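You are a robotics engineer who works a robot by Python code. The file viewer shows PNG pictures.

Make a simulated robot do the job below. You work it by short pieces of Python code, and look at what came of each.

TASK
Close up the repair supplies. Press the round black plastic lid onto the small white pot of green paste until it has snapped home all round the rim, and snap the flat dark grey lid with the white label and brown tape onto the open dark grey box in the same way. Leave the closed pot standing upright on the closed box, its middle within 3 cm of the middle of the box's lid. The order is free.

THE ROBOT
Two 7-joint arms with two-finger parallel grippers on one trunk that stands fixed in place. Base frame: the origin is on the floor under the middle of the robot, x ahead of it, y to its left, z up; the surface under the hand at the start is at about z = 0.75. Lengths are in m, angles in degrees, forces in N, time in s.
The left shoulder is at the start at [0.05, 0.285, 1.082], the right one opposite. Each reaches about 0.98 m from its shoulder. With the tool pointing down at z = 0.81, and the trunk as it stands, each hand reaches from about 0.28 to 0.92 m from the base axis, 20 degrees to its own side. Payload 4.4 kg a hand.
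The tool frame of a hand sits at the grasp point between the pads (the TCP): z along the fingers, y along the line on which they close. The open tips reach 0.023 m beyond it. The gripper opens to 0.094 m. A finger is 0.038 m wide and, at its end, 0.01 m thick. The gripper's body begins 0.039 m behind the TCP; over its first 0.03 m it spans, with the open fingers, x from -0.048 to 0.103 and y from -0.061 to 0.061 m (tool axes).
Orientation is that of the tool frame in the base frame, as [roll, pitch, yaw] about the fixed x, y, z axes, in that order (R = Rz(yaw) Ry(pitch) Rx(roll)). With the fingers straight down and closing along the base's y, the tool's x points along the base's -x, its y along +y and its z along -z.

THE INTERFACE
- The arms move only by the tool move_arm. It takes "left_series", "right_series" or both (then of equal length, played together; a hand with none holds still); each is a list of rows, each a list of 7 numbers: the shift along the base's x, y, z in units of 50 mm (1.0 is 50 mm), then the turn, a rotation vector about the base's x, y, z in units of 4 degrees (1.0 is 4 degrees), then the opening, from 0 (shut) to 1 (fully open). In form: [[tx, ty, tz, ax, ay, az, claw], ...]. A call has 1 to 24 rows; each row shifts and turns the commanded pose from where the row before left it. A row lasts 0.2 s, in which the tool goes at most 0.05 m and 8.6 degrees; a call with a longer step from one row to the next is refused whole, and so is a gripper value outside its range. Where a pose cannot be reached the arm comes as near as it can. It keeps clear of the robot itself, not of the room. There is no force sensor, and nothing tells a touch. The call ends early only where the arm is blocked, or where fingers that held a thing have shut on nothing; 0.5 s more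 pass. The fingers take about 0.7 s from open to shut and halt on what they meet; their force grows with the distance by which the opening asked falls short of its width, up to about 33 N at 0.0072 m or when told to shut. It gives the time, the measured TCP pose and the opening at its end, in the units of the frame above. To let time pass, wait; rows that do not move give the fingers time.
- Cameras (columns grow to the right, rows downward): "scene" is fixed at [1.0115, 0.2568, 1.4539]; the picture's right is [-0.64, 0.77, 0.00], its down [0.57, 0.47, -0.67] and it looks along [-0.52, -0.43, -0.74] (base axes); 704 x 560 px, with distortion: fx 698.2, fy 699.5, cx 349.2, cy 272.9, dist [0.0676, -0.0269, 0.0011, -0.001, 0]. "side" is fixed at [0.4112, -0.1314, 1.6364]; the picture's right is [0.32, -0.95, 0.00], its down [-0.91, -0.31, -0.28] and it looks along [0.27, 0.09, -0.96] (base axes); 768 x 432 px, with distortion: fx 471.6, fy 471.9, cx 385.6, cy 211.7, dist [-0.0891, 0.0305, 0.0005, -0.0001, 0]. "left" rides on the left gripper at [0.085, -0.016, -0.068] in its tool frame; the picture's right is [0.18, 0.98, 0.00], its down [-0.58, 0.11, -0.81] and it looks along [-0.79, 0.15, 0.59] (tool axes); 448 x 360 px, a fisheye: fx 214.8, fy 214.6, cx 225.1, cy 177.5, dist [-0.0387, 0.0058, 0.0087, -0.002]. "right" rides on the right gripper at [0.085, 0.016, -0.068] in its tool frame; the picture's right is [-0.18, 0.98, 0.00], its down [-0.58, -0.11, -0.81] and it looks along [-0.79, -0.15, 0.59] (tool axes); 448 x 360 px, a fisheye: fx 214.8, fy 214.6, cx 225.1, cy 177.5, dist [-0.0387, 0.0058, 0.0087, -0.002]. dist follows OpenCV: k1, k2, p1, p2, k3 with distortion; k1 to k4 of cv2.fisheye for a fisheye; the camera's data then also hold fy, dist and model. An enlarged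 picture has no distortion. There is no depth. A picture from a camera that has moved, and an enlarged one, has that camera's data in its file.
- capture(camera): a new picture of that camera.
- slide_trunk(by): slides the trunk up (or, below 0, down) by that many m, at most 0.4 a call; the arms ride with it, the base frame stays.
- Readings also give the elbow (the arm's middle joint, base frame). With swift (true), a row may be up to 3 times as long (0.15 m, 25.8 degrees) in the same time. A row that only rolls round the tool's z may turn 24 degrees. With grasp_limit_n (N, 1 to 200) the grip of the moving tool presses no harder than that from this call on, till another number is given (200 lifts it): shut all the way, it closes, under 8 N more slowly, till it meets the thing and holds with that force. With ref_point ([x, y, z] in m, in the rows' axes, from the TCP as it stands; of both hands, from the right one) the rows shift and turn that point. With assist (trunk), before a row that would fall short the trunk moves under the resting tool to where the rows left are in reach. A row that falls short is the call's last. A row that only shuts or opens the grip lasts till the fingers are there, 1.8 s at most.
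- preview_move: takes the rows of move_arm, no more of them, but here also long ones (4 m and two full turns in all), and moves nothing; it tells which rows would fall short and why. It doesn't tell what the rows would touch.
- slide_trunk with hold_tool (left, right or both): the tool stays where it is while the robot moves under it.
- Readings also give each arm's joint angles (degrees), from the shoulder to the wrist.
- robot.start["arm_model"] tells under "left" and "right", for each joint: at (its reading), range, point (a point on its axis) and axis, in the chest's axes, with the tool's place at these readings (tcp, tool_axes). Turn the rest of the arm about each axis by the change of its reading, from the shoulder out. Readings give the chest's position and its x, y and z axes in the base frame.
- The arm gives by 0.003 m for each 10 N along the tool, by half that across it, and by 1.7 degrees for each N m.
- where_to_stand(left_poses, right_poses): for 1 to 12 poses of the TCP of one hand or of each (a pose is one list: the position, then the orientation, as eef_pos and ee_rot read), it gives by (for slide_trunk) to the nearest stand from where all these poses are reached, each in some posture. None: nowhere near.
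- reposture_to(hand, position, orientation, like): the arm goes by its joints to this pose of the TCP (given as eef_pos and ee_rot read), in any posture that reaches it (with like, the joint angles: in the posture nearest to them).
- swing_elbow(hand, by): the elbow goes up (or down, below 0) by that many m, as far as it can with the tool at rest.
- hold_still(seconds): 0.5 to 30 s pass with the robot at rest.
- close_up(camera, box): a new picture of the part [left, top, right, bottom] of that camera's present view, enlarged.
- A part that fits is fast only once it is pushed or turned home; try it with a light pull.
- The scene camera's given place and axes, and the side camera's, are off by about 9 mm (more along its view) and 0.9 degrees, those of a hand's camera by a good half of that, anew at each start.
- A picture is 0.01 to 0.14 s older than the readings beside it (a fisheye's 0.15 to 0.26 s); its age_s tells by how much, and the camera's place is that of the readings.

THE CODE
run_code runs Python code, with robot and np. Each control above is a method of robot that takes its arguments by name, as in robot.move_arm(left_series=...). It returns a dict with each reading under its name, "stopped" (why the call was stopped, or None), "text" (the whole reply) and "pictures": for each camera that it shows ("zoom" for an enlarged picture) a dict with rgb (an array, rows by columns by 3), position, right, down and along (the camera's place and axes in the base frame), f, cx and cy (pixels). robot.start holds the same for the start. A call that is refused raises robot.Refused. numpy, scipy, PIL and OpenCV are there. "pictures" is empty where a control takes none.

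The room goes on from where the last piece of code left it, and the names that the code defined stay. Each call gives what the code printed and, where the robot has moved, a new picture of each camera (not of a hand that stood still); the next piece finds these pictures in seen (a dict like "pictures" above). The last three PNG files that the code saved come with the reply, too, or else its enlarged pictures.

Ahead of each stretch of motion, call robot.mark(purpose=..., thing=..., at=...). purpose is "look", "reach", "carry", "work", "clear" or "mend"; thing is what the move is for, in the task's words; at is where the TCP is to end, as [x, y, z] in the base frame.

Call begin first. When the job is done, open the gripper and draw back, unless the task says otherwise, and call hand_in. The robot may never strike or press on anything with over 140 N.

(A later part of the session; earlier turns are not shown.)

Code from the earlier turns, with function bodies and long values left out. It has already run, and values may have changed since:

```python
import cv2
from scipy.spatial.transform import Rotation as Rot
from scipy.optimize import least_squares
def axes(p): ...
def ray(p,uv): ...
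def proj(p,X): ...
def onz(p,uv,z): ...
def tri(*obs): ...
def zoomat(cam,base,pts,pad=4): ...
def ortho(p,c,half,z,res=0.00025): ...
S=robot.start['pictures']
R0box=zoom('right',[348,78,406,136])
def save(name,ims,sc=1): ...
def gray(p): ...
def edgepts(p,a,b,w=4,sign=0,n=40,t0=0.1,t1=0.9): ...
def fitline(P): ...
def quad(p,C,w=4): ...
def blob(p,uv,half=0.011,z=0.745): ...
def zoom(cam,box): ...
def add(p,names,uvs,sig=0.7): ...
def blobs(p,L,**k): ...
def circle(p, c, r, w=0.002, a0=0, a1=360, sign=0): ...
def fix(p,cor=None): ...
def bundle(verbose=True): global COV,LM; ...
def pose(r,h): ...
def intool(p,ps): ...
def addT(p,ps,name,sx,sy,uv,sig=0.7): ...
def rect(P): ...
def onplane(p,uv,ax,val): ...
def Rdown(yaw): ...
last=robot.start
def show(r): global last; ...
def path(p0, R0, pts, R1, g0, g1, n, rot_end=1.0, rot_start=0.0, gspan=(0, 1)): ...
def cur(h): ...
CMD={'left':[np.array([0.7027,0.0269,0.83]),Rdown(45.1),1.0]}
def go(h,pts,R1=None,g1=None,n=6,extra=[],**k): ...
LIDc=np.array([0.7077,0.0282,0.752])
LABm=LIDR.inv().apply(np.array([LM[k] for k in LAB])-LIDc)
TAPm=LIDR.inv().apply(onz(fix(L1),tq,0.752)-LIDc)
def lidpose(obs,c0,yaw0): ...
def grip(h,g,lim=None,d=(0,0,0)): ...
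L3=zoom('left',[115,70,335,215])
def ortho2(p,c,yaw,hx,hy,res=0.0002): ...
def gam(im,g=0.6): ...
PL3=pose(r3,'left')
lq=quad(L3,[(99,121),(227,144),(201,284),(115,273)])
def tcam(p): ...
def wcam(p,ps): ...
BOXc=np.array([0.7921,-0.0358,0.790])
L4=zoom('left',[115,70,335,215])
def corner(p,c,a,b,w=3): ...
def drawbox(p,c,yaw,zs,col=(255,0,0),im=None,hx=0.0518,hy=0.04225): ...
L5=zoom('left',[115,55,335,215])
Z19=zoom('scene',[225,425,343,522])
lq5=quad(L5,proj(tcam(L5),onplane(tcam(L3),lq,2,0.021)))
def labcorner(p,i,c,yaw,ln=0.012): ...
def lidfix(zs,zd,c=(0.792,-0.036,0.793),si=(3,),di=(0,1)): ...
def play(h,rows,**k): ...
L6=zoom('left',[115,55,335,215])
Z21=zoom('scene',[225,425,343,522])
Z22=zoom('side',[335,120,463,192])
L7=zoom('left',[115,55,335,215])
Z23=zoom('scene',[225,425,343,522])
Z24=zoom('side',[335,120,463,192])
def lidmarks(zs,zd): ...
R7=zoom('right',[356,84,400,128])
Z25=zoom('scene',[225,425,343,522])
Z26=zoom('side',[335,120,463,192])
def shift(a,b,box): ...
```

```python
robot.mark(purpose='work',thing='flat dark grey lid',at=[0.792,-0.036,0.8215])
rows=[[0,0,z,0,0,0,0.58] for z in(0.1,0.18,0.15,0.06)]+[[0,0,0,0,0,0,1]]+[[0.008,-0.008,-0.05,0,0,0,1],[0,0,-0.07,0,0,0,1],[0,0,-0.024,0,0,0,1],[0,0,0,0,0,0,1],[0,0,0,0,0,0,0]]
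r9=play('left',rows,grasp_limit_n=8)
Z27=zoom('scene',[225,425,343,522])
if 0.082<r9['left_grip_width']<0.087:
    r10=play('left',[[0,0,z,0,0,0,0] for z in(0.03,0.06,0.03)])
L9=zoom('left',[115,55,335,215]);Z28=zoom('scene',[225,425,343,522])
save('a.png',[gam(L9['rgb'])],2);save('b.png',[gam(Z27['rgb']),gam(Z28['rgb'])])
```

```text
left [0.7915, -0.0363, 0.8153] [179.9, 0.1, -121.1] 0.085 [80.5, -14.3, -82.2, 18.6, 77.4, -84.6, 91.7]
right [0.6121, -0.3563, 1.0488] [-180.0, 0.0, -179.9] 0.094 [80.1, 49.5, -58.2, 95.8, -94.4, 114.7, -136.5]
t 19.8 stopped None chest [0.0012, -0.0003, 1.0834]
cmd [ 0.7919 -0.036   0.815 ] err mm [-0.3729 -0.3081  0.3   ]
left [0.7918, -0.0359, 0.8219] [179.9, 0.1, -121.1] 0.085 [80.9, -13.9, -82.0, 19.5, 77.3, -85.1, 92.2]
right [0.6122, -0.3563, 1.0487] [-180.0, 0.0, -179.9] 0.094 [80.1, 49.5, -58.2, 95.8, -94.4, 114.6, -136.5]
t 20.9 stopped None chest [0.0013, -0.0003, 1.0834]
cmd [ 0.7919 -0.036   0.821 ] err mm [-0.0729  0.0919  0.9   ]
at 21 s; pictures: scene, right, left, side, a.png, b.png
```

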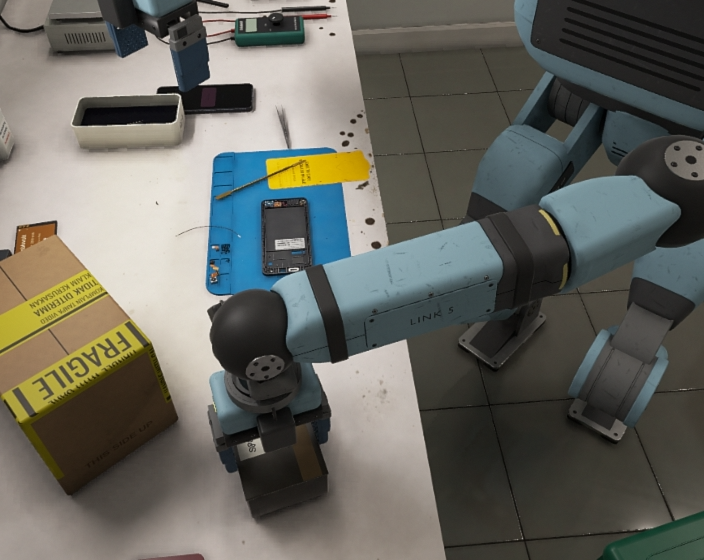

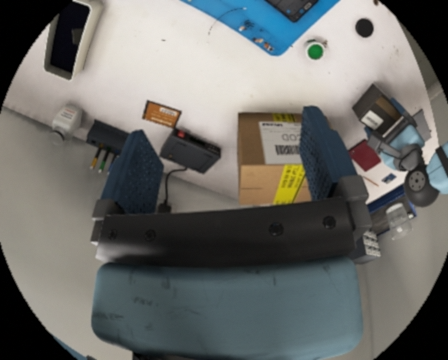

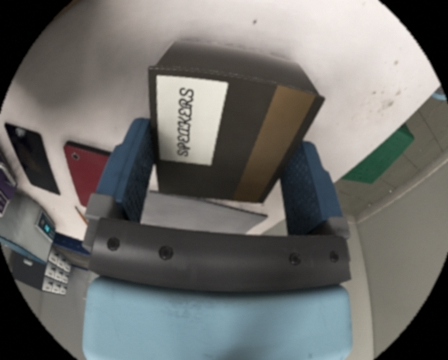

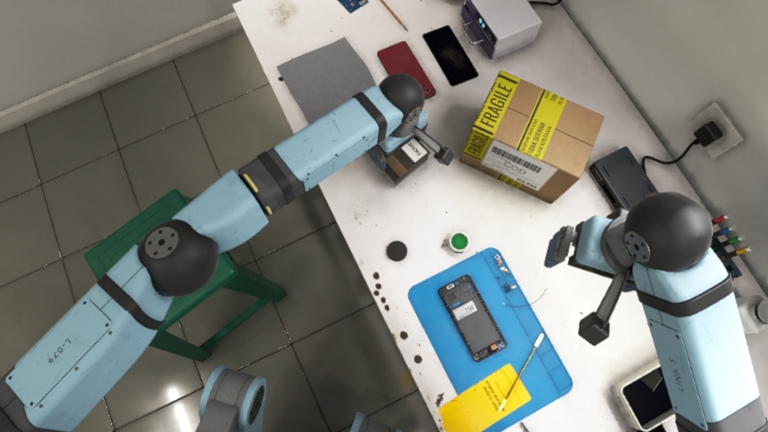

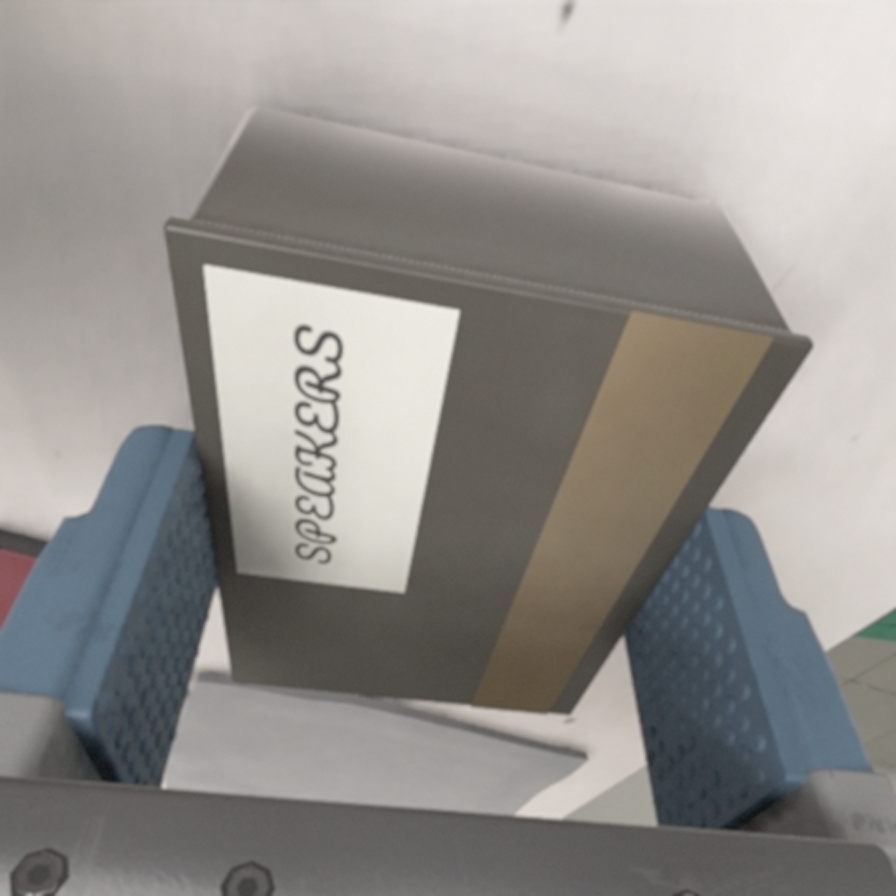

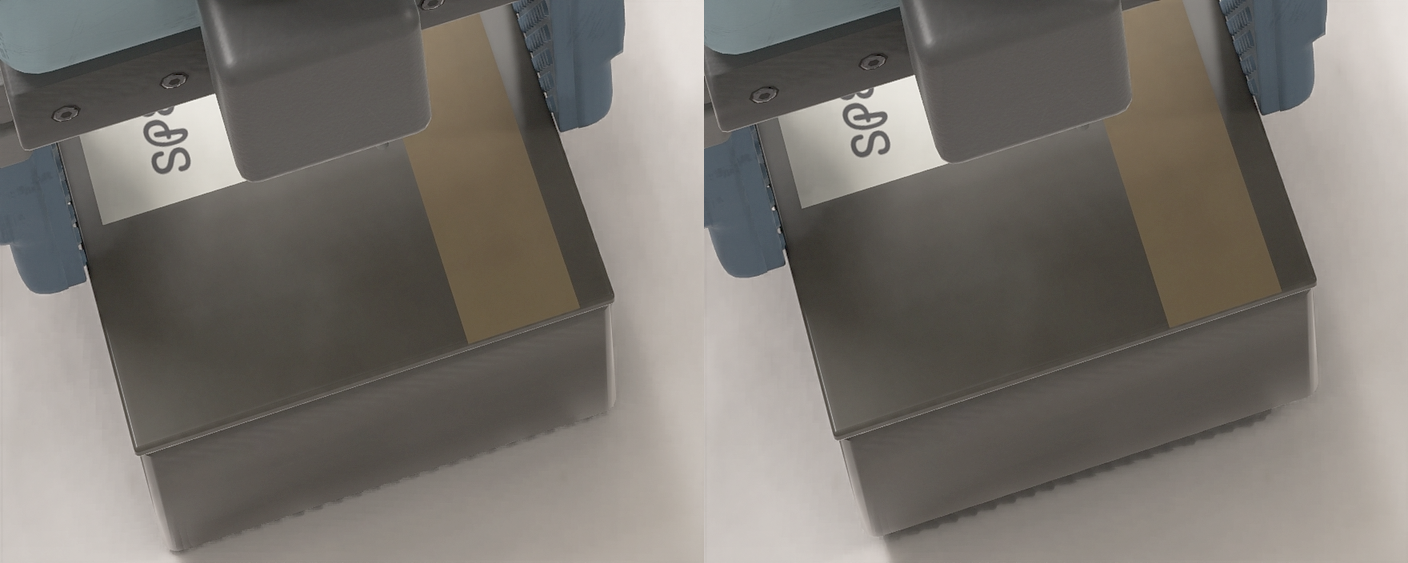

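```python
PL9=pose(r10,'left')
lq9=quad(L9,np.array([(203,265),(460,310),(406,592),(237,573)])/2);tq9=quad(L9,np.array([(631,313),(772,337),(548,712),(473,706)])/2,2)
for ob in ([(wcam(L9,PL9),LABm,lq9),(wcam(L9,PL9),TAPm,tq9)],[(wcam(L9,PL9),LABm,lq9)]):
    x,e=lidpose(ob,BOXc,59);print(x,e,PL9[1].T@(x[:3]-PL9[0]))
x,e=lidpose([(wcam(L3,PL3),LABm,lq)],LIDc,45);print(x,e,PL3[1].T@(x[:3]-PL3[0]))
for a,b in((Z25,Z27),(Z27,Z28)):
    for box in((430,270,590,350),(110,420,170,465),(150,510,210,556),(590,370,640,420)):
        l,t,r_,bt=box;A=gray(a)[t:bt,l:r_].astype(np.float32);B=gray(b)[t-25:bt+7,l-10:r_+10].astype(np.float32)
        m=cv2.matchTemplate(B,A,cv2.TM_CCOEFF_NORMED);j=np.unravel_index(m.argmax(),m.shape);print((j[1]-10,j[0]-25),end=' ')
    print()
R9=zoom('right',[366,88,398,120]);Z29=zoom('side',[335,120,463,192])
save('a.png',[gam(R9['rgb'],0.5)],2.5);save('b.png',[gam(Z29['rgb'])[150:435,180:600]],3)
```

```text
[ 0.7923 -0.0351  0.8017  0.1036  0.1147 59.0616] 2.1151572492780986 [-0.0009 -0.0001  0.0202]
[ 0.7922 -0.0353  0.8019 -0.1824 -0.1301 59.0404] 0.04603622083919845 [-0.0007 -0.0001  0.02  ]
[ 0.7049  0.03    0.7518 -0.2506 -0.0489 45.4336] 0.011698026615249546 [-0.0041 -0.0001  0.0207]
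(np.int64(0), np.int64(4)) (np.int64(0), np.int64(5)) (np.int64(0), np.int64(4)) (np.int64(0), np.int64(0)) 
(np.int64(-3), np.int64(-16)) (np.int64(-5), np.int64(-16)) (np.int64(-8), np.int64(-25)) (np.int64(-2), np.int64(-17))
at 21 s; pictures: a.png, b.png
```

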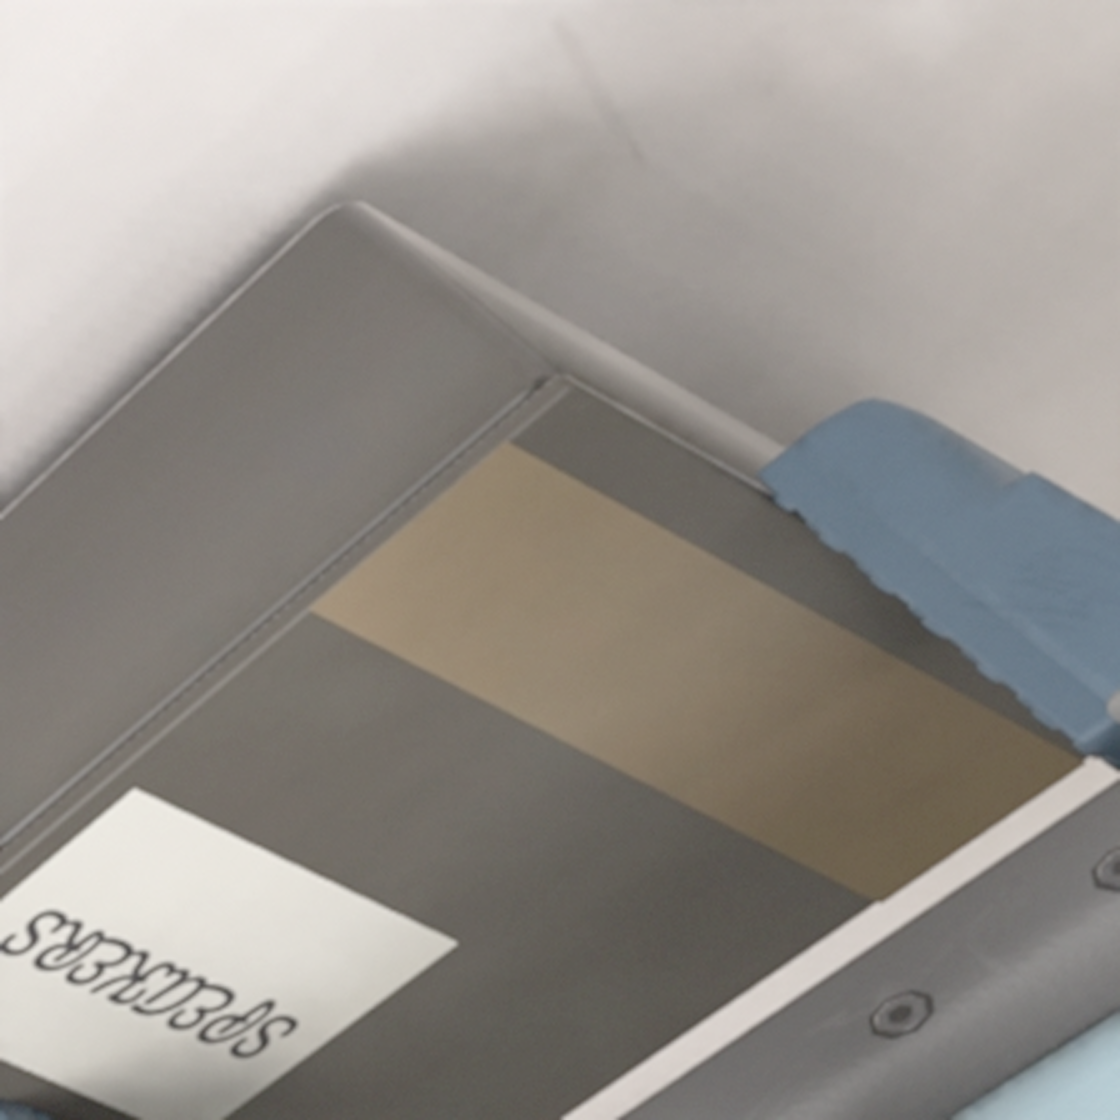

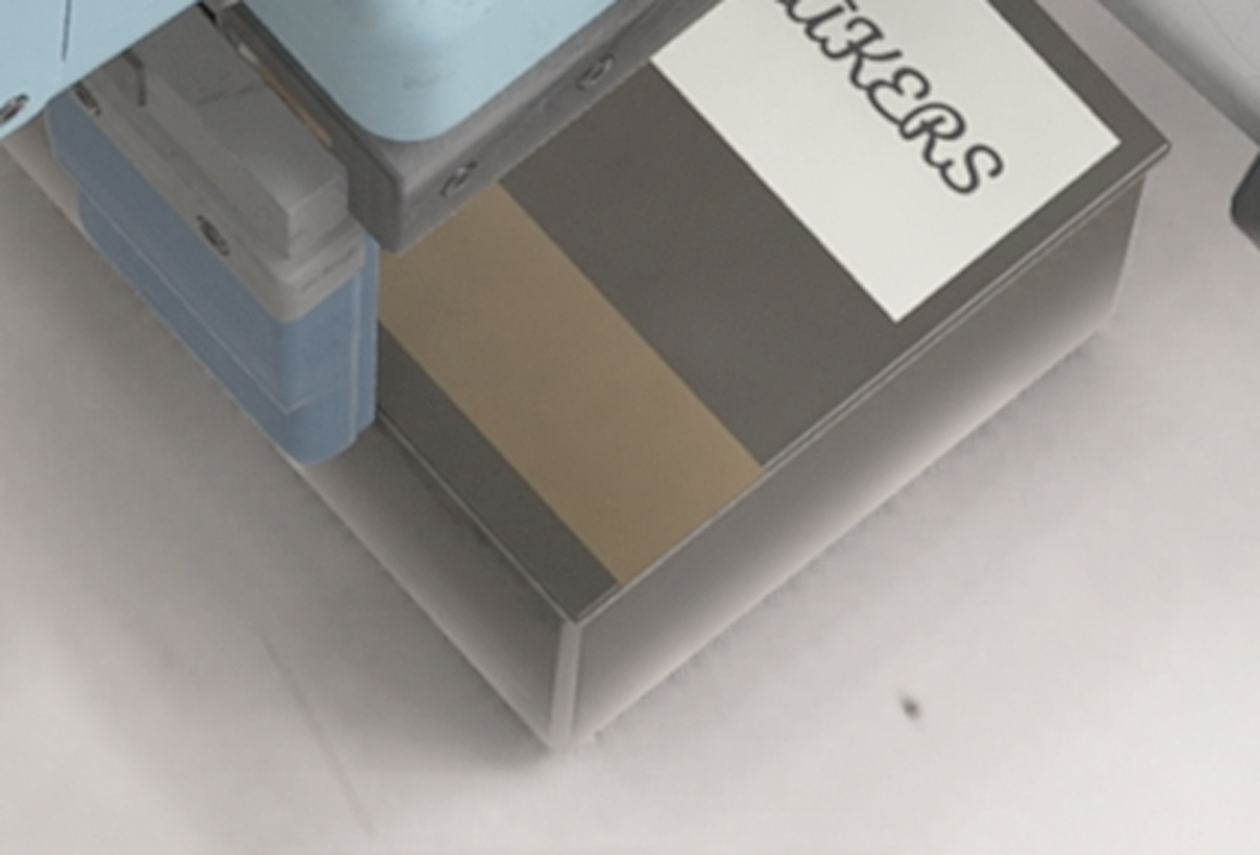

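```python
def seat(p,lab,le,re):
    q=tcam(p);lq=quad(p,np.array(lab)/2)
    def res(x): return (proj(q,Rot.from_euler('xyz',x[3:],degrees=True).apply(LABm)+x[:3])-lq).ravel()
    x=least_squares(res,[0,0,0.021,180,0,180],x_scale=[.001]*3+[1]*3).x
    ql=intool(q,(x[:3],Rot.from_euler('xyz',x[3:],degrees=True).as_matrix()));out=[]
    for e in(le,re):
        U=edgepts(p,np.array(e[0])/2,np.array(e[1])/2,3,n=15)
        P=onplane(ql,U,0,-0.0495);out.append(np.median(P[:,1])*1e3)
    print('cam',(ql['position']*1e3).round(1),'box sides',np.round(out,2),'mid',round(np.mean(out),2),'w',round(out[1]-out[0],2),'ztool',round(x[2]*1e3,2))
seat(L5,[(207,290),(455,331),(404,602),(239,582)],[(200,243),(232,175)],[(773,349),(737,272)])
seat(L6,[(217,221),(460,266),(408,554),(243,534)],[(211,176),(238,122)],[(771,285),(740,222)])
seat(L7,[(204,250),(455,295),(403,579),(235,560)],[(195,205),(228,138)],[(779,314),(742,246)])
seat(L9,[(203,265),(460,310),(406,592),(237,573)],[(193,218),(226,150)],[(788,328),(748,255)])
```

```text
cam [-95.7 -14.6  86.2] box sides [-40.63  41.79] mid 0.58 w 82.43 ztool 20.61
cam [-91.5 -14.2  94.6] box sides [-40.5   41.72] mid 0.61 w 82.22 ztool 29.37
cam [-92.3 -13.7  88.5] box sides [-40.55  41.71] mid 0.58 w 82.26 ztool 23.19
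cam [-92.3 -14.8  85.4] box sides [-40.58  41.87] mid 0.64 w 82.44 ztool 19.98
at 21 s; pictures: none, as the robot has not moved
```

```python
for p,l in((L3,lq),(L4,quad(L4,lq)),(L5,lq5),(L9,lq9)):
    q=tcam(p)
    x=least_squares(lambda x:(proj(q,Rot.from_euler('xyz',x[3:],degrees=True).apply(LABm)+x[:3])-l).ravel(),[0,0,0.021,180,0,180],x_scale=[.001]*3+[1]*3).x
    print((x[:3]*1e3).round(2),x[3:].round(2))
print(shift(L5,L9,(45,205,90,270)),shift(L5,L9,(365,245,410,320)))
La=zoom('left',[128,60,200,132]);Lb=zoom('left',[268,85,340,157])
save('a.png',[gam(La['rgb'],.5),gam(Lb['rgb'],.5)],2)
```

```text
[-4.12 -0.06 20.73] [179.75   0.05 179.87]
[-4.12 -0.06 20.66] [179.87   0.06 179.87]
[-4.14 -0.09 20.64] [179.77   0.07 179.86]
[-0.69 -0.1  19.98] [179.72   0.03 179.86]
[-0.0199  0.038 ] [0.011  0.0643]
at 21 s; pictures: a.png
```

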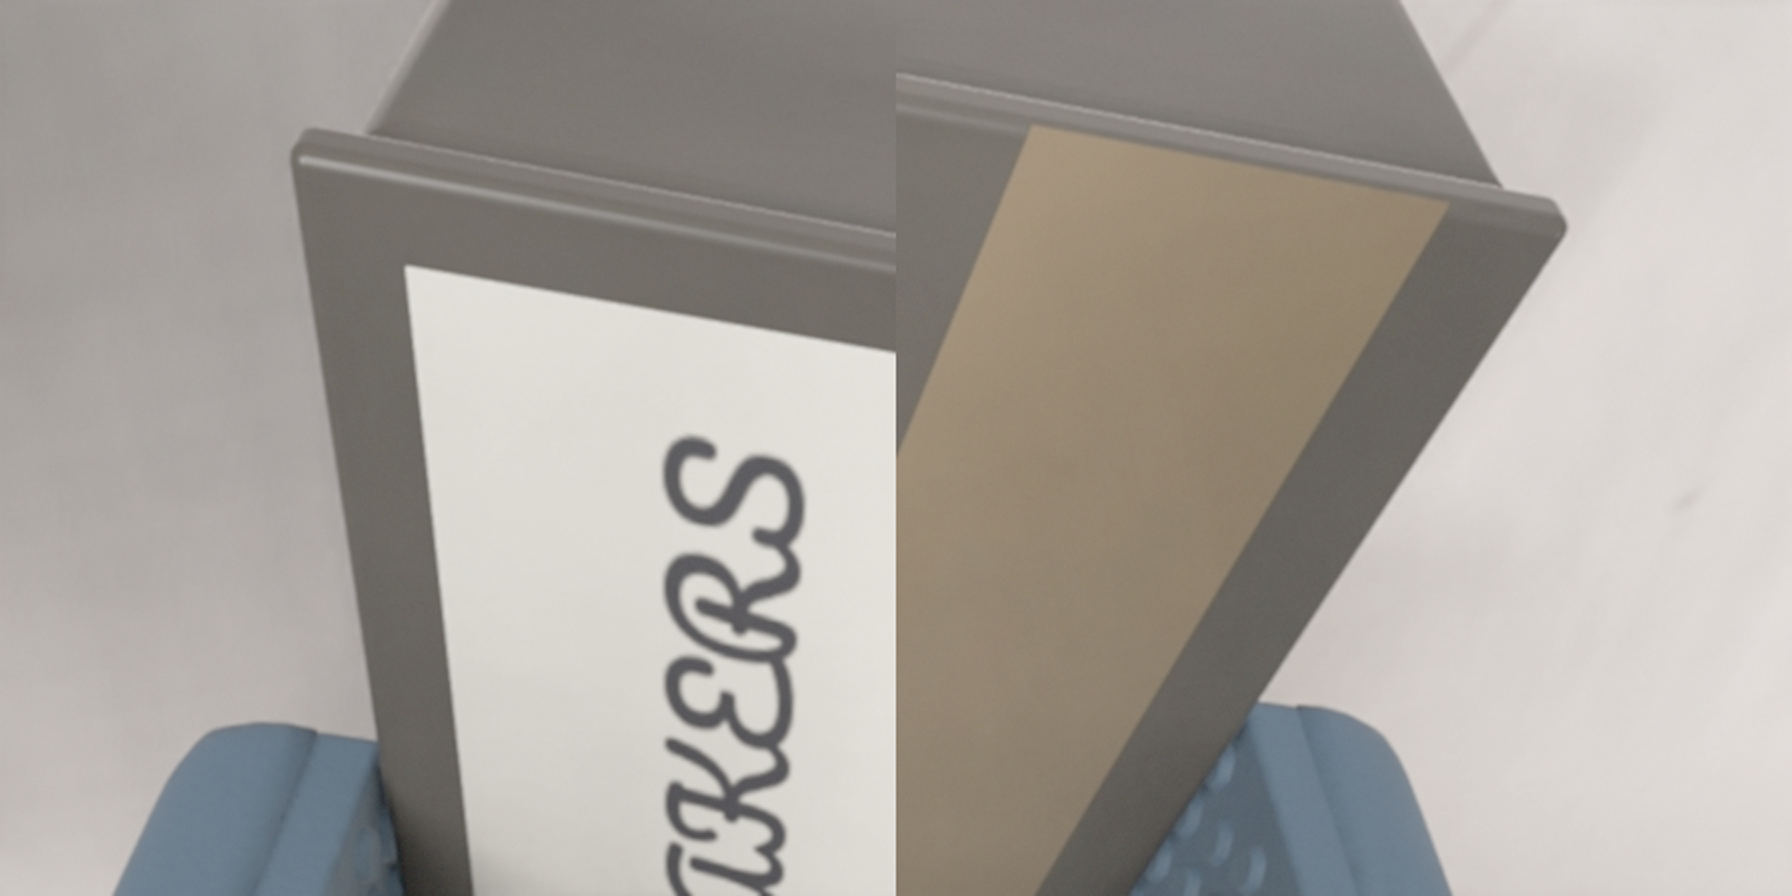

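```python
robot.mark(purpose='carry',thing='closed dark grey box',at=[0.792,-0.036,0.815])
r11=play('left',[[0,0,z,0,0,0,0] for z in(-0.04,-0.06,-0.03)])
robot.mark(purpose='clear',thing='closed dark grey box',at=[0.66,0.19,0.95])
p0=CMD['left'][0]
rows=[[0,0,0,0,0,0,1]]+path(p0,CMD['left'][1],[p0+[0,0,0.06],p0+[0,0,0.11],(0.66,0.19,0.95)],Rdown(35),1,1,12,rot_start=0.25)
r12=play('left',rows)
Z30=zoom('scene',[225,385,343,522]);Z31=zoom('side',[335,115,463,187])
Z32=zoom('scene',[235,275,365,360]);Z33=zoom('side',[370,210,498,282])
save('a.png',[gam(Z30['rgb']),gam(Z31['rgb'])]);save('b.png',[gam(Z32['rgb']),gam(Z33['rgb'])])
lidfix(Z30,Z31,c=(0.7927,-0.0357,0.7948),si=(0,1,2,3),di=(0,1,2,3))
```

```text
left [0.7907, -0.0371, 0.8157] [179.9, 0.1, -121.1] 0.085 [80.4, -14.1, -81.9, 19.1, 77.1, -84.7, 92.0]
right [0.6121, -0.3563, 1.0487] [-180.0, 0.0, -179.9] 0.094 [80.1, 49.5, -58.2, 95.8, -94.4, 114.6, -136.5]
t 21.7 stopped None chest [0.0012, -0.0003, 1.0834]
cmd [ 0.7919 -0.036   0.8145] err mm [-1.1729 -1.1081  1.2   ]
left [0.6599, 0.1868, 0.9499] [-179.9, 0.0, -145.0] 0.0941 [87.4, 33.3, -81.5, 87.9, 87.6, -96.9, 89.1]
right [0.6125, -0.3563, 1.0484] [-180.0, 0.0, -179.9] 0.094 [80.6, 49.3, -58.1, 95.5, -94.2, 115.2, -136.5]
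t 25.0 stopped None chest [0.0012, -0.0003, 1.0776]
cmd [0.66 0.19 0.95] err mm [-0.1 -3.2 -0.1]
lid [792.74 -36.11 795.12] 0.3 [array([124.6, 125.7]), array([244.8,  90.2]), array([301.9, 282.1]), array([175.9, 321.2]), array([551.5, 235.8]), array([477. , 295.3]), array([359. , 169.2]), array([433.2, 111.4])]
at 25 s; pictures: scene, left, side, a.png, b.png
```

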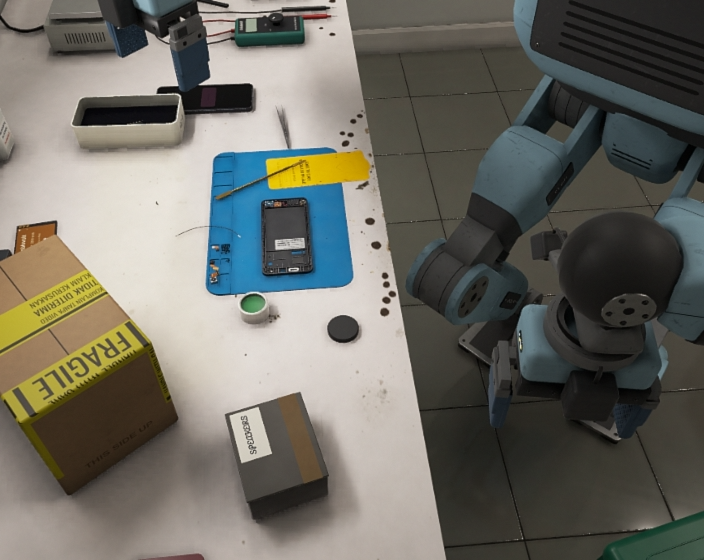

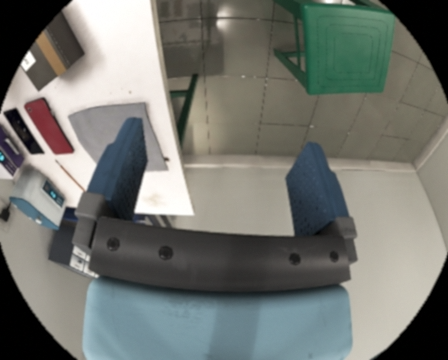

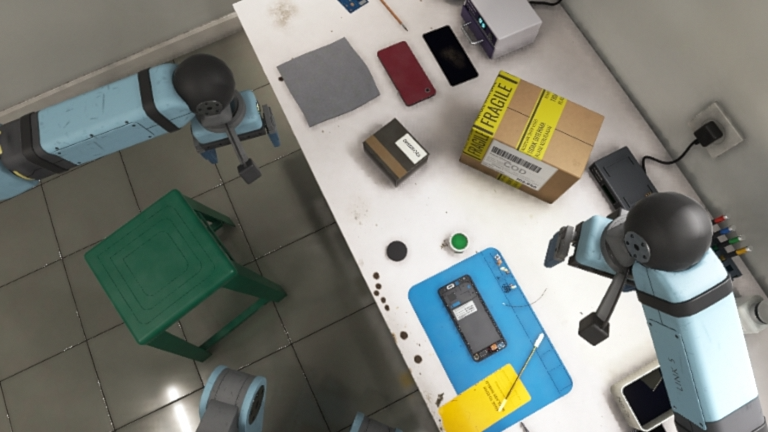

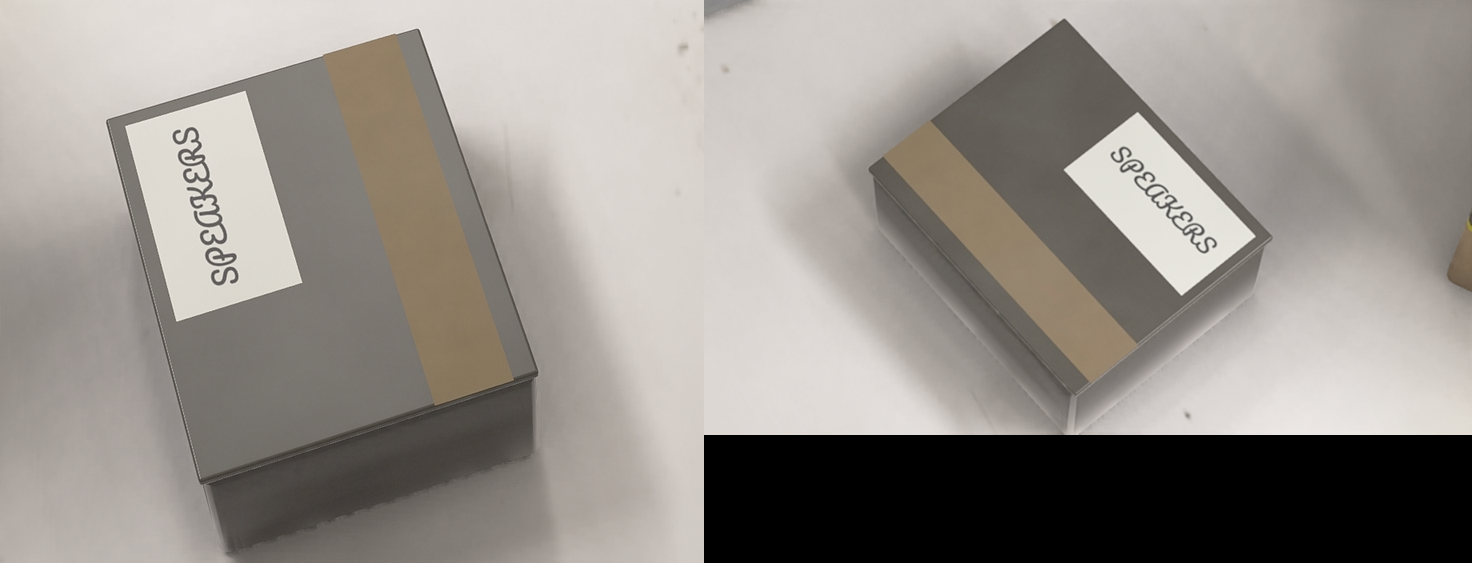

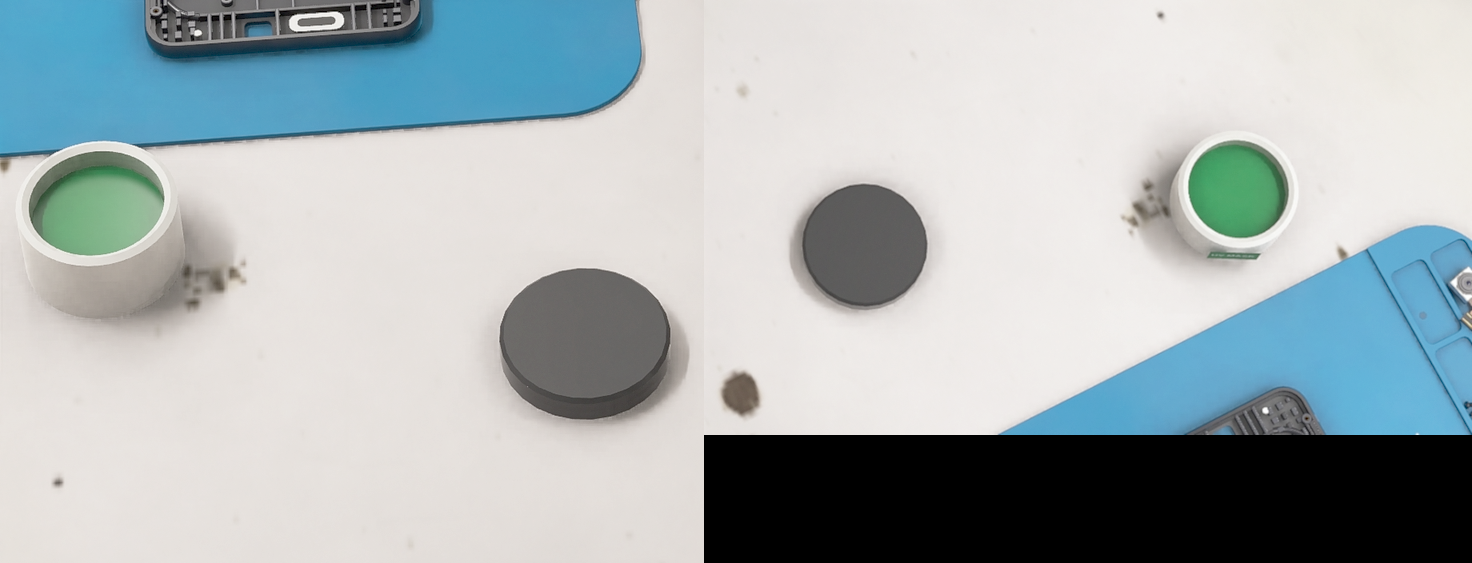

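```python
A,B=fix(Z32),fix(Z33)
print(tri((A,(585,333)),(B,(161,243))))
c0=tri((A,(585,333)),(B,(161,243)))[0]
for z in(0.755,0.757,0.759):
    print(z,circle(A,[*onz(A,(585,335),z)[0]],0.0195,a0=150,a1=290,sign=1),circle(B,[*onz(B,(161,244),z)[0]],0.0195,a0=-70,a1=70,sign=1))
print('bottom',circle(A,[c0[0],c0[1],0.7493],0.0195,a0=-20,a1=100,sign=1))
for p in(A,B): print('pot in',circle(p,LM['pot'],0.0158,sign=1),'out',circle(p,LM['pot'],0.019,w=.0015,sign=-1))
CMD['right']=[np.array(last['right_eef_pos']),Rdown(0),1.0]
RL=np.array([c0[0],c0[1]])
for yaw in(0,20,40):
    rows=path(*CMD['right'][:2],[(*RL,0.95),(*RL,0.81)],Rdown(yaw),1,0.62,13)
    print(yaw,robot.preview_move(right_series=rows+[[0,0,-.7,0,0,0,.6],[1.3,-1.5,.6,0,0,0,.6],[2.6,3.4,1.2,0,0,0,.6]])['text'])
```

```text
(array([ 0.6094, -0.099 ,  0.7559]), [0.0002, 0.0002])
0.755 (array([ 0.6093, -0.0989,  0.755 ]), np.float64(0.020015865693841662), np.float64(0.029853477918326266)) (array([ 0.6092, -0.0991,  0.755 ]), np.float64(0.019920234909585135), np.float64(0.02973205841952896))
0.757 (array([ 0.6105, -0.0979,  0.757 ]), np.float64(0.01995694720782932), np.float64(0.03063665697029816)) (array([ 0.6088, -0.0992,  0.757 ]), np.float64(0.019870617844317543), np.float64(0.029775557861620727))
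0.759 (array([ 0.6116, -0.0969,  0.759 ]), np.float64(0.019901527652982476), np.float64(0.02912679504190642)) (array([ 0.6083, -0.0992,  0.759 ]), np.float64(0.019829653304485176), np.float64(0.02979873535269295))
bottom (array([ 0.6092, -0.0989,  0.7493]), np.float64(0.020021930989138386), np.float64(0.03032454826966055))
pot in (array([ 0.661 , -0.2059,  0.7691]), np.float64(0.015927503766598013), np.float64(0.029493954637678163)) out (array([ 0.661 , -0.206 ,  0.7691]), np.float64(0.019037770625652147), np.float64(0.02976852397986937))
pot in (array([ 0.6611, -0.2058,  0.7691]), np.float64(0.015875916355040303), np.float64(0.0032260440290220183)) out (array([ 0.6611, -0.2058,  0.7691]), np.float64(0.019032523078487455), np.float64(0.028156937465047965))
0 every row is in reach
20 every row is in reach
40 right hand would fall short: row 16 (row 16: joint 7 at its end (1 is at the shoulder); short by 0.096 m and 0.0 degrees; another posture of the arm reaches the last pose; with assist the robot looks for a place from which the rows are in reach)
at 25 s; pictures: scene, side
```

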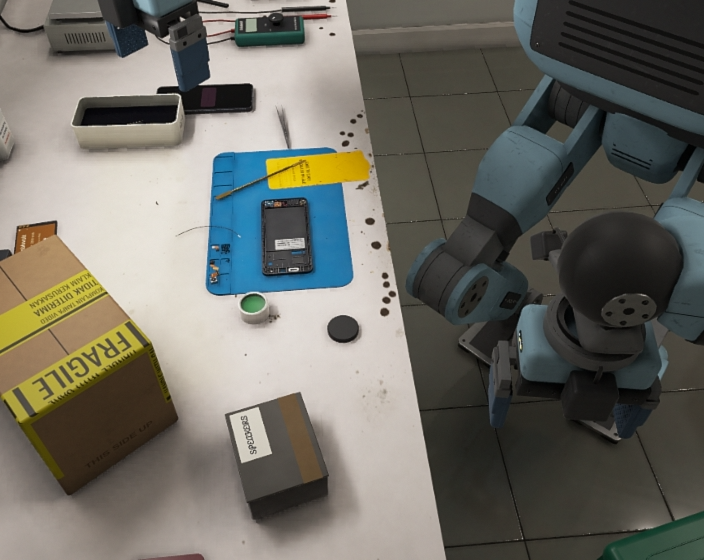

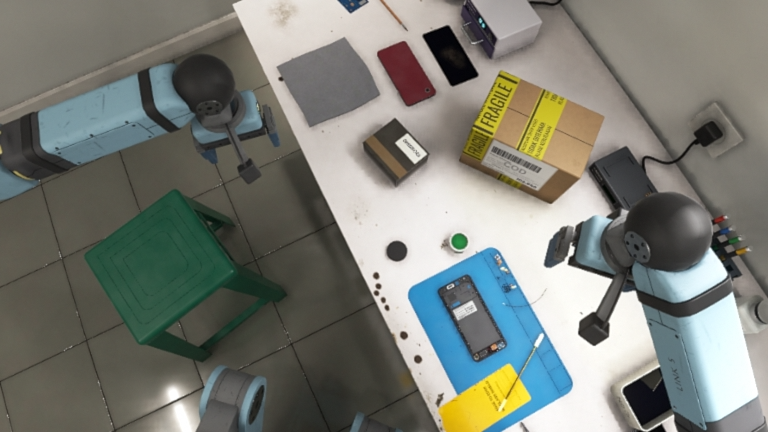

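```python
sc,sd=fix(S['scene']),fix(S['side'])
print(tri((sc,(56,235)),(sd,(579,178))),tri((sc,(150,343)),(sd,(463,152))),tri((sc,(20,423)),(sd,(500,71))))
print(onz(sd,[(459,160),(551,203)],0.749))
RL=np.array([0.6093,-0.099])
robot.mark(purpose='reach',thing='round black plastic lid',at=[RL[0],RL[1],0.774])
r13=go('right',[(*RL,0.95),(*RL,0.80)],Rdown(15),0.6,n=14,gspan=(0.2,0.8))
PR13=pose(r13,'right')
R13=zoom('right',[170,50,290,170]);Z34=zoom('scene',[285,260,405,360])
print(intool(R13,PR13)['position'])
```

```text
(array([ 0.7972, -0.3597,  0.8979]), [0.0006, 0.0006]) (array([ 0.8073, -0.1713,  0.8633]), [0.0167, 0.0167]) (array([ 0.9565, -0.1798,  0.8983]), [0.0011, 0.0011])
[[ 0.83   -0.1602  0.749 ]
 [ 0.8012 -0.3612  0.749 ]]
left [0.6601, 0.189, 0.9489] [-179.9, 0.0, -145.0] 0.0941 [87.5, 33.4, -81.5, 87.9, 87.6, -97.0, 89.2]
right [0.6077, -0.0986, 0.8001] [-179.8, -0.1, -165.0] 0.0567 [75.7, 26.3, -86.4, 91.8, -103.0, 87.8, -129.8]
t 28.2 stopped None chest [0.0009, -0.0002, 1.0771]
cmd [ 0.6093 -0.099   0.8   ] err mm [-1.6  0.4  0.1]
[ 0.0845  0.0152 -0.068 ]
at 28 s; pictures: scene, right, side, 099_zoom.png, 100_zoom.png
```

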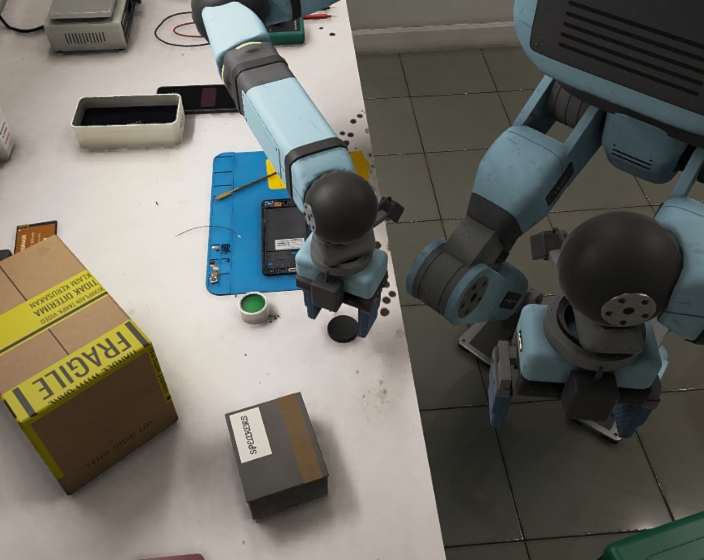

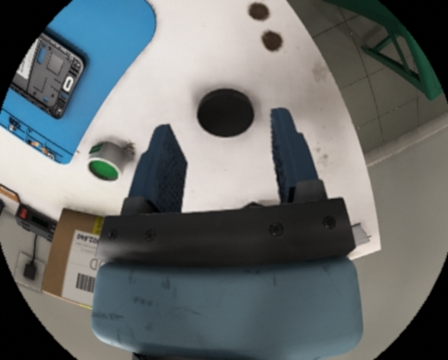

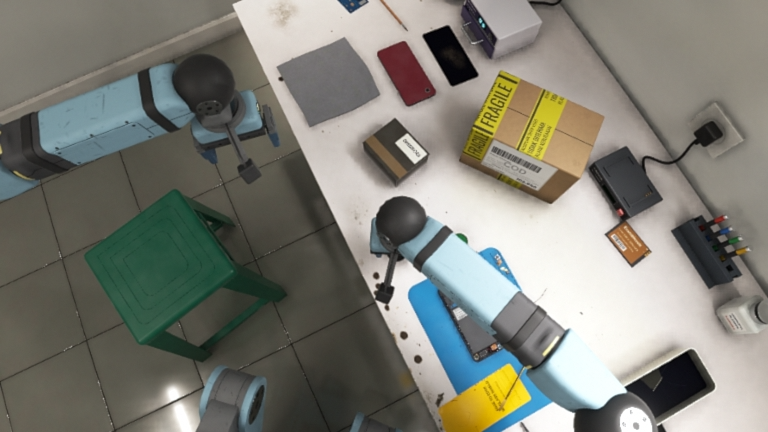

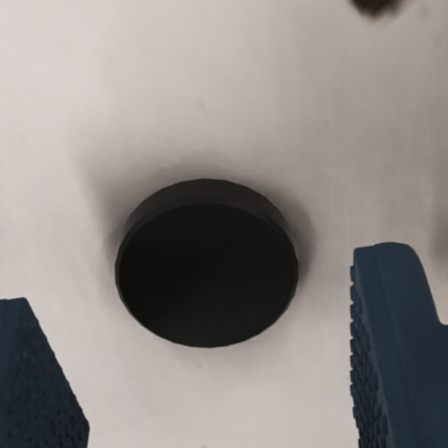

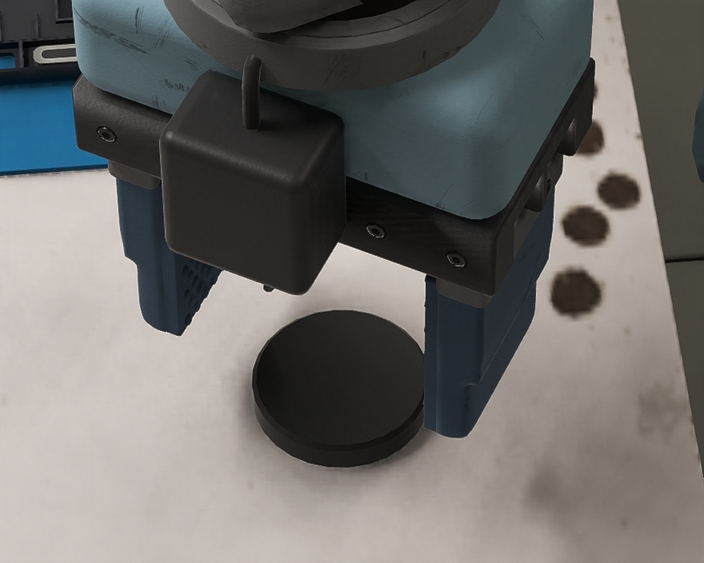

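```python
W=wcam(R13,PR13)
for z in(0.754,0.755,0.756):
    c,r,e=circle(W,[*RL,z],0.020,w=.003,a0=-75,a1=85,sign=1);print(z,c,r,e,PR13[1].T@(c-PR13[0]))
print(circle(W,[*RL,0.7493],0.020,w=.003,a0=115,a1=255,sign=1))
# hand place as the scene camera sees it
T=np.array([LM['Tso']*[-1,-1,1],LM['Tsi']*[-1,1,1],LM['Tso']*[-1,1,1]])
print(proj(fix(Z34),T@PR13[1].T+PR13[0]),[(106,133),(375,231),(456,260)])
```

```text
0.754 [ 0.6086 -0.0979  0.754 ] 0.020025795510035086 0.031373443953120264 [-0.0012  0.0006  0.0461]
0.755 [ 0.6079 -0.0979  0.755 ] 0.019853995524381628 0.03430233751523272 [-0.0004  0.0008  0.0451]
0.756 [ 0.6071 -0.098   0.756 ] 0.019685334315968334 0.032265032935217125 [0.0004 0.0009 0.0441]
(array([ 0.6077, -0.098 ,  0.7493]), np.float64(0.019851414955403063), np.float64(0.030734066659560827))
[[114.1427 130.5898]
 [381.4831 226.4379]
 [461.8528 255.0411]] [(106, 133), (375, 231), (456, 260)]
at 28 s; pictures: none, as the robot has not moved
```

```python
r14=go('right',[(0.6093,-0.0985,0.774)],n=4,extra=[[0,0,0,0,0,0,0.6],[0,0,0,0,0,0,0]],grasp_limit_n=28)
PR14=pose(r14,'right')
R14=zoom('right',[165,85,285,205]);Z35=zoom('scene',[285,270,405,370])
W=wcam(R14,PR14)
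def capfit(p,z0=0.018,x0=0.0):
    # far top edge and near bottom edge of the round lid, in the tool frame
    q=tcam(p);out=[]
    for z,a0,a1 in((z0,105,255),(z0+0.006,-55,70)):
        c,r,e=circle(q,[x0,0,z],0.020,w=.003,a0=a0,a1=a1,sign=1);o=q['position'];out.append(o+(c-o)*0.020/r);print((c*1e3).round(2),round(r*1e3,2),round(e,2),'->',(out[-1]*1e3).round(2))
capfit(R14,0.019)
```

```text
left [0.6601, 0.1891, 0.9489] [-179.9, 0.0, -145.0] 0.0941 [87.5, 33.4, -81.5, 88.0, 87.6, -97.0, 89.2]
right [0.6089, -0.0995, 0.773] [-179.8, -0.1, -165.0] 0.0385 [73.9, 26.0, -87.5, 90.6, -104.6, 85.8, -130.2]
t 30.4 stopped None chest [0.0009, -0.0002, 1.0771]
cmd [ 0.6093 -0.0985  0.774 ] err mm [-0.4 -1.  -1. ]
[-2.25 -0.51 19.  ] 19.82 0.07 -> [-3.08 -0.66 19.83]
[-2.01 -0.4  25.  ] 20.59 0.06 -> [ 0.6   0.08 22.21]
at 30 s; pictures: scene, right, side, 103_zoom.png, 104_zoom.png
```

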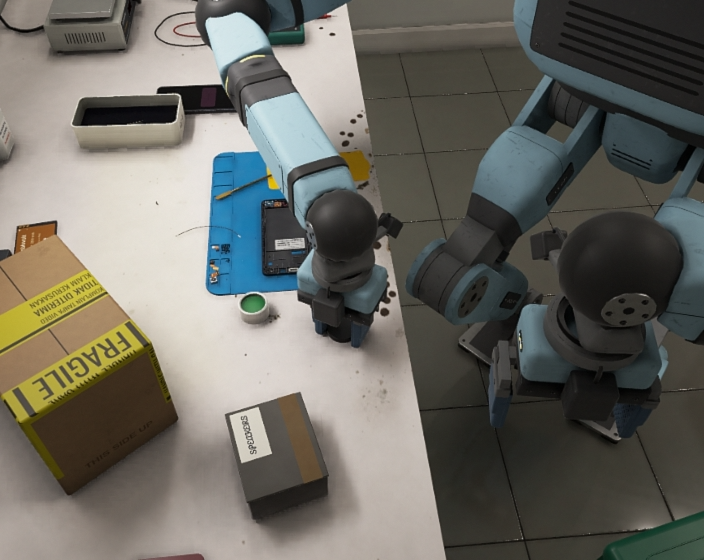

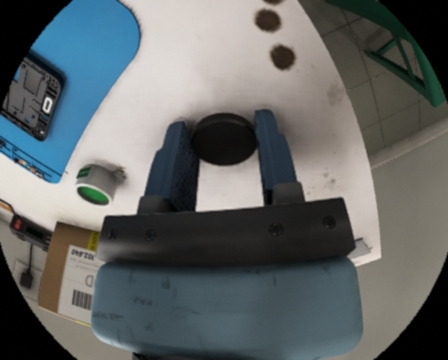

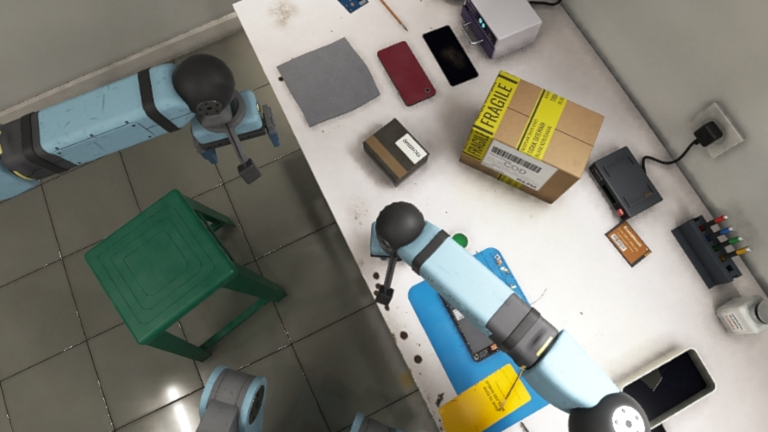

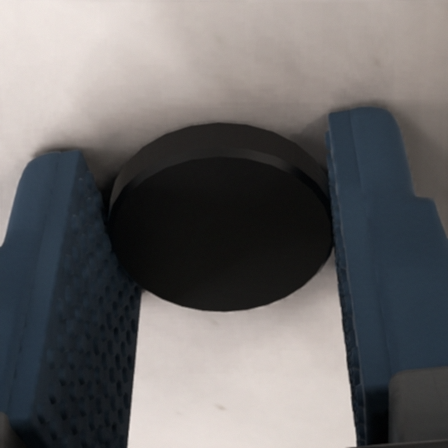

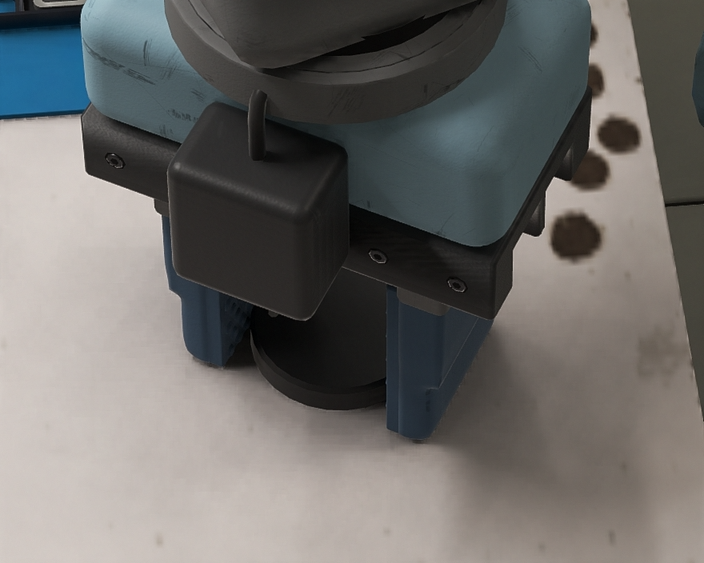

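```python
c,r,e=circle(fix(Z35),[*RL,0.7493],0.020,a0=-10,a1=85,sign=1);print(c,r,e)
POT=np.array([0.661,-0.2059,0.7691])
p0=CMD['right'][0];tgt=p0+[POT[0]-c[0],POT[1]-c[1],0.025]
robot.mark(purpose='carry',thing='round black plastic lid',at=[float(tgt[0]),float(tgt[1]),0.793])
r15=go('right',[p0+[0,0,0.05],tgt+[0,0,0.03],tgt],n=10)
PR15=pose(r15,'right')
R15=zoom('right',[165,75,285,195]);Z36=zoom('scene',[195,245,315,345])
capfit(R15,0.019)
save('a.png',[gam(R15['rgb'],.8)],2);save('b.png',[gam(Z36['rgb'],.8)])
```

```text
[ 0.6079 -0.0997  0.7493] 0.021348191322065332 0.0724586306509959
left [0.6601, 0.189, 0.9489] [-179.9, 0.0, -145.0] 0.0941 [87.5, 33.4, -81.5, 88.0, 87.6, -97.0, 89.2]
right [0.6608, -0.206, 0.7982] [-179.8, -0.1, -165.0] 0.0385 [76.2, 34.3, -85.5, 85.9, -101.3, 86.1, -143.5]
t 32.9 stopped None chest [0.0009, -0.0002, 1.0771]
cmd [ 0.6624 -0.2047  0.799 ] err mm [-1.6203 -1.3274 -0.8   ]
[-2.21 -0.42 19.  ] 19.96 0.09 -> [-2.37 -0.45 19.16]
[ 0.7   0.95 25.  ] 20.16 0.24 -> [ 1.38  1.07 24.25]
at 33 s; pictures: scene, right, side, a.png, b.png
```

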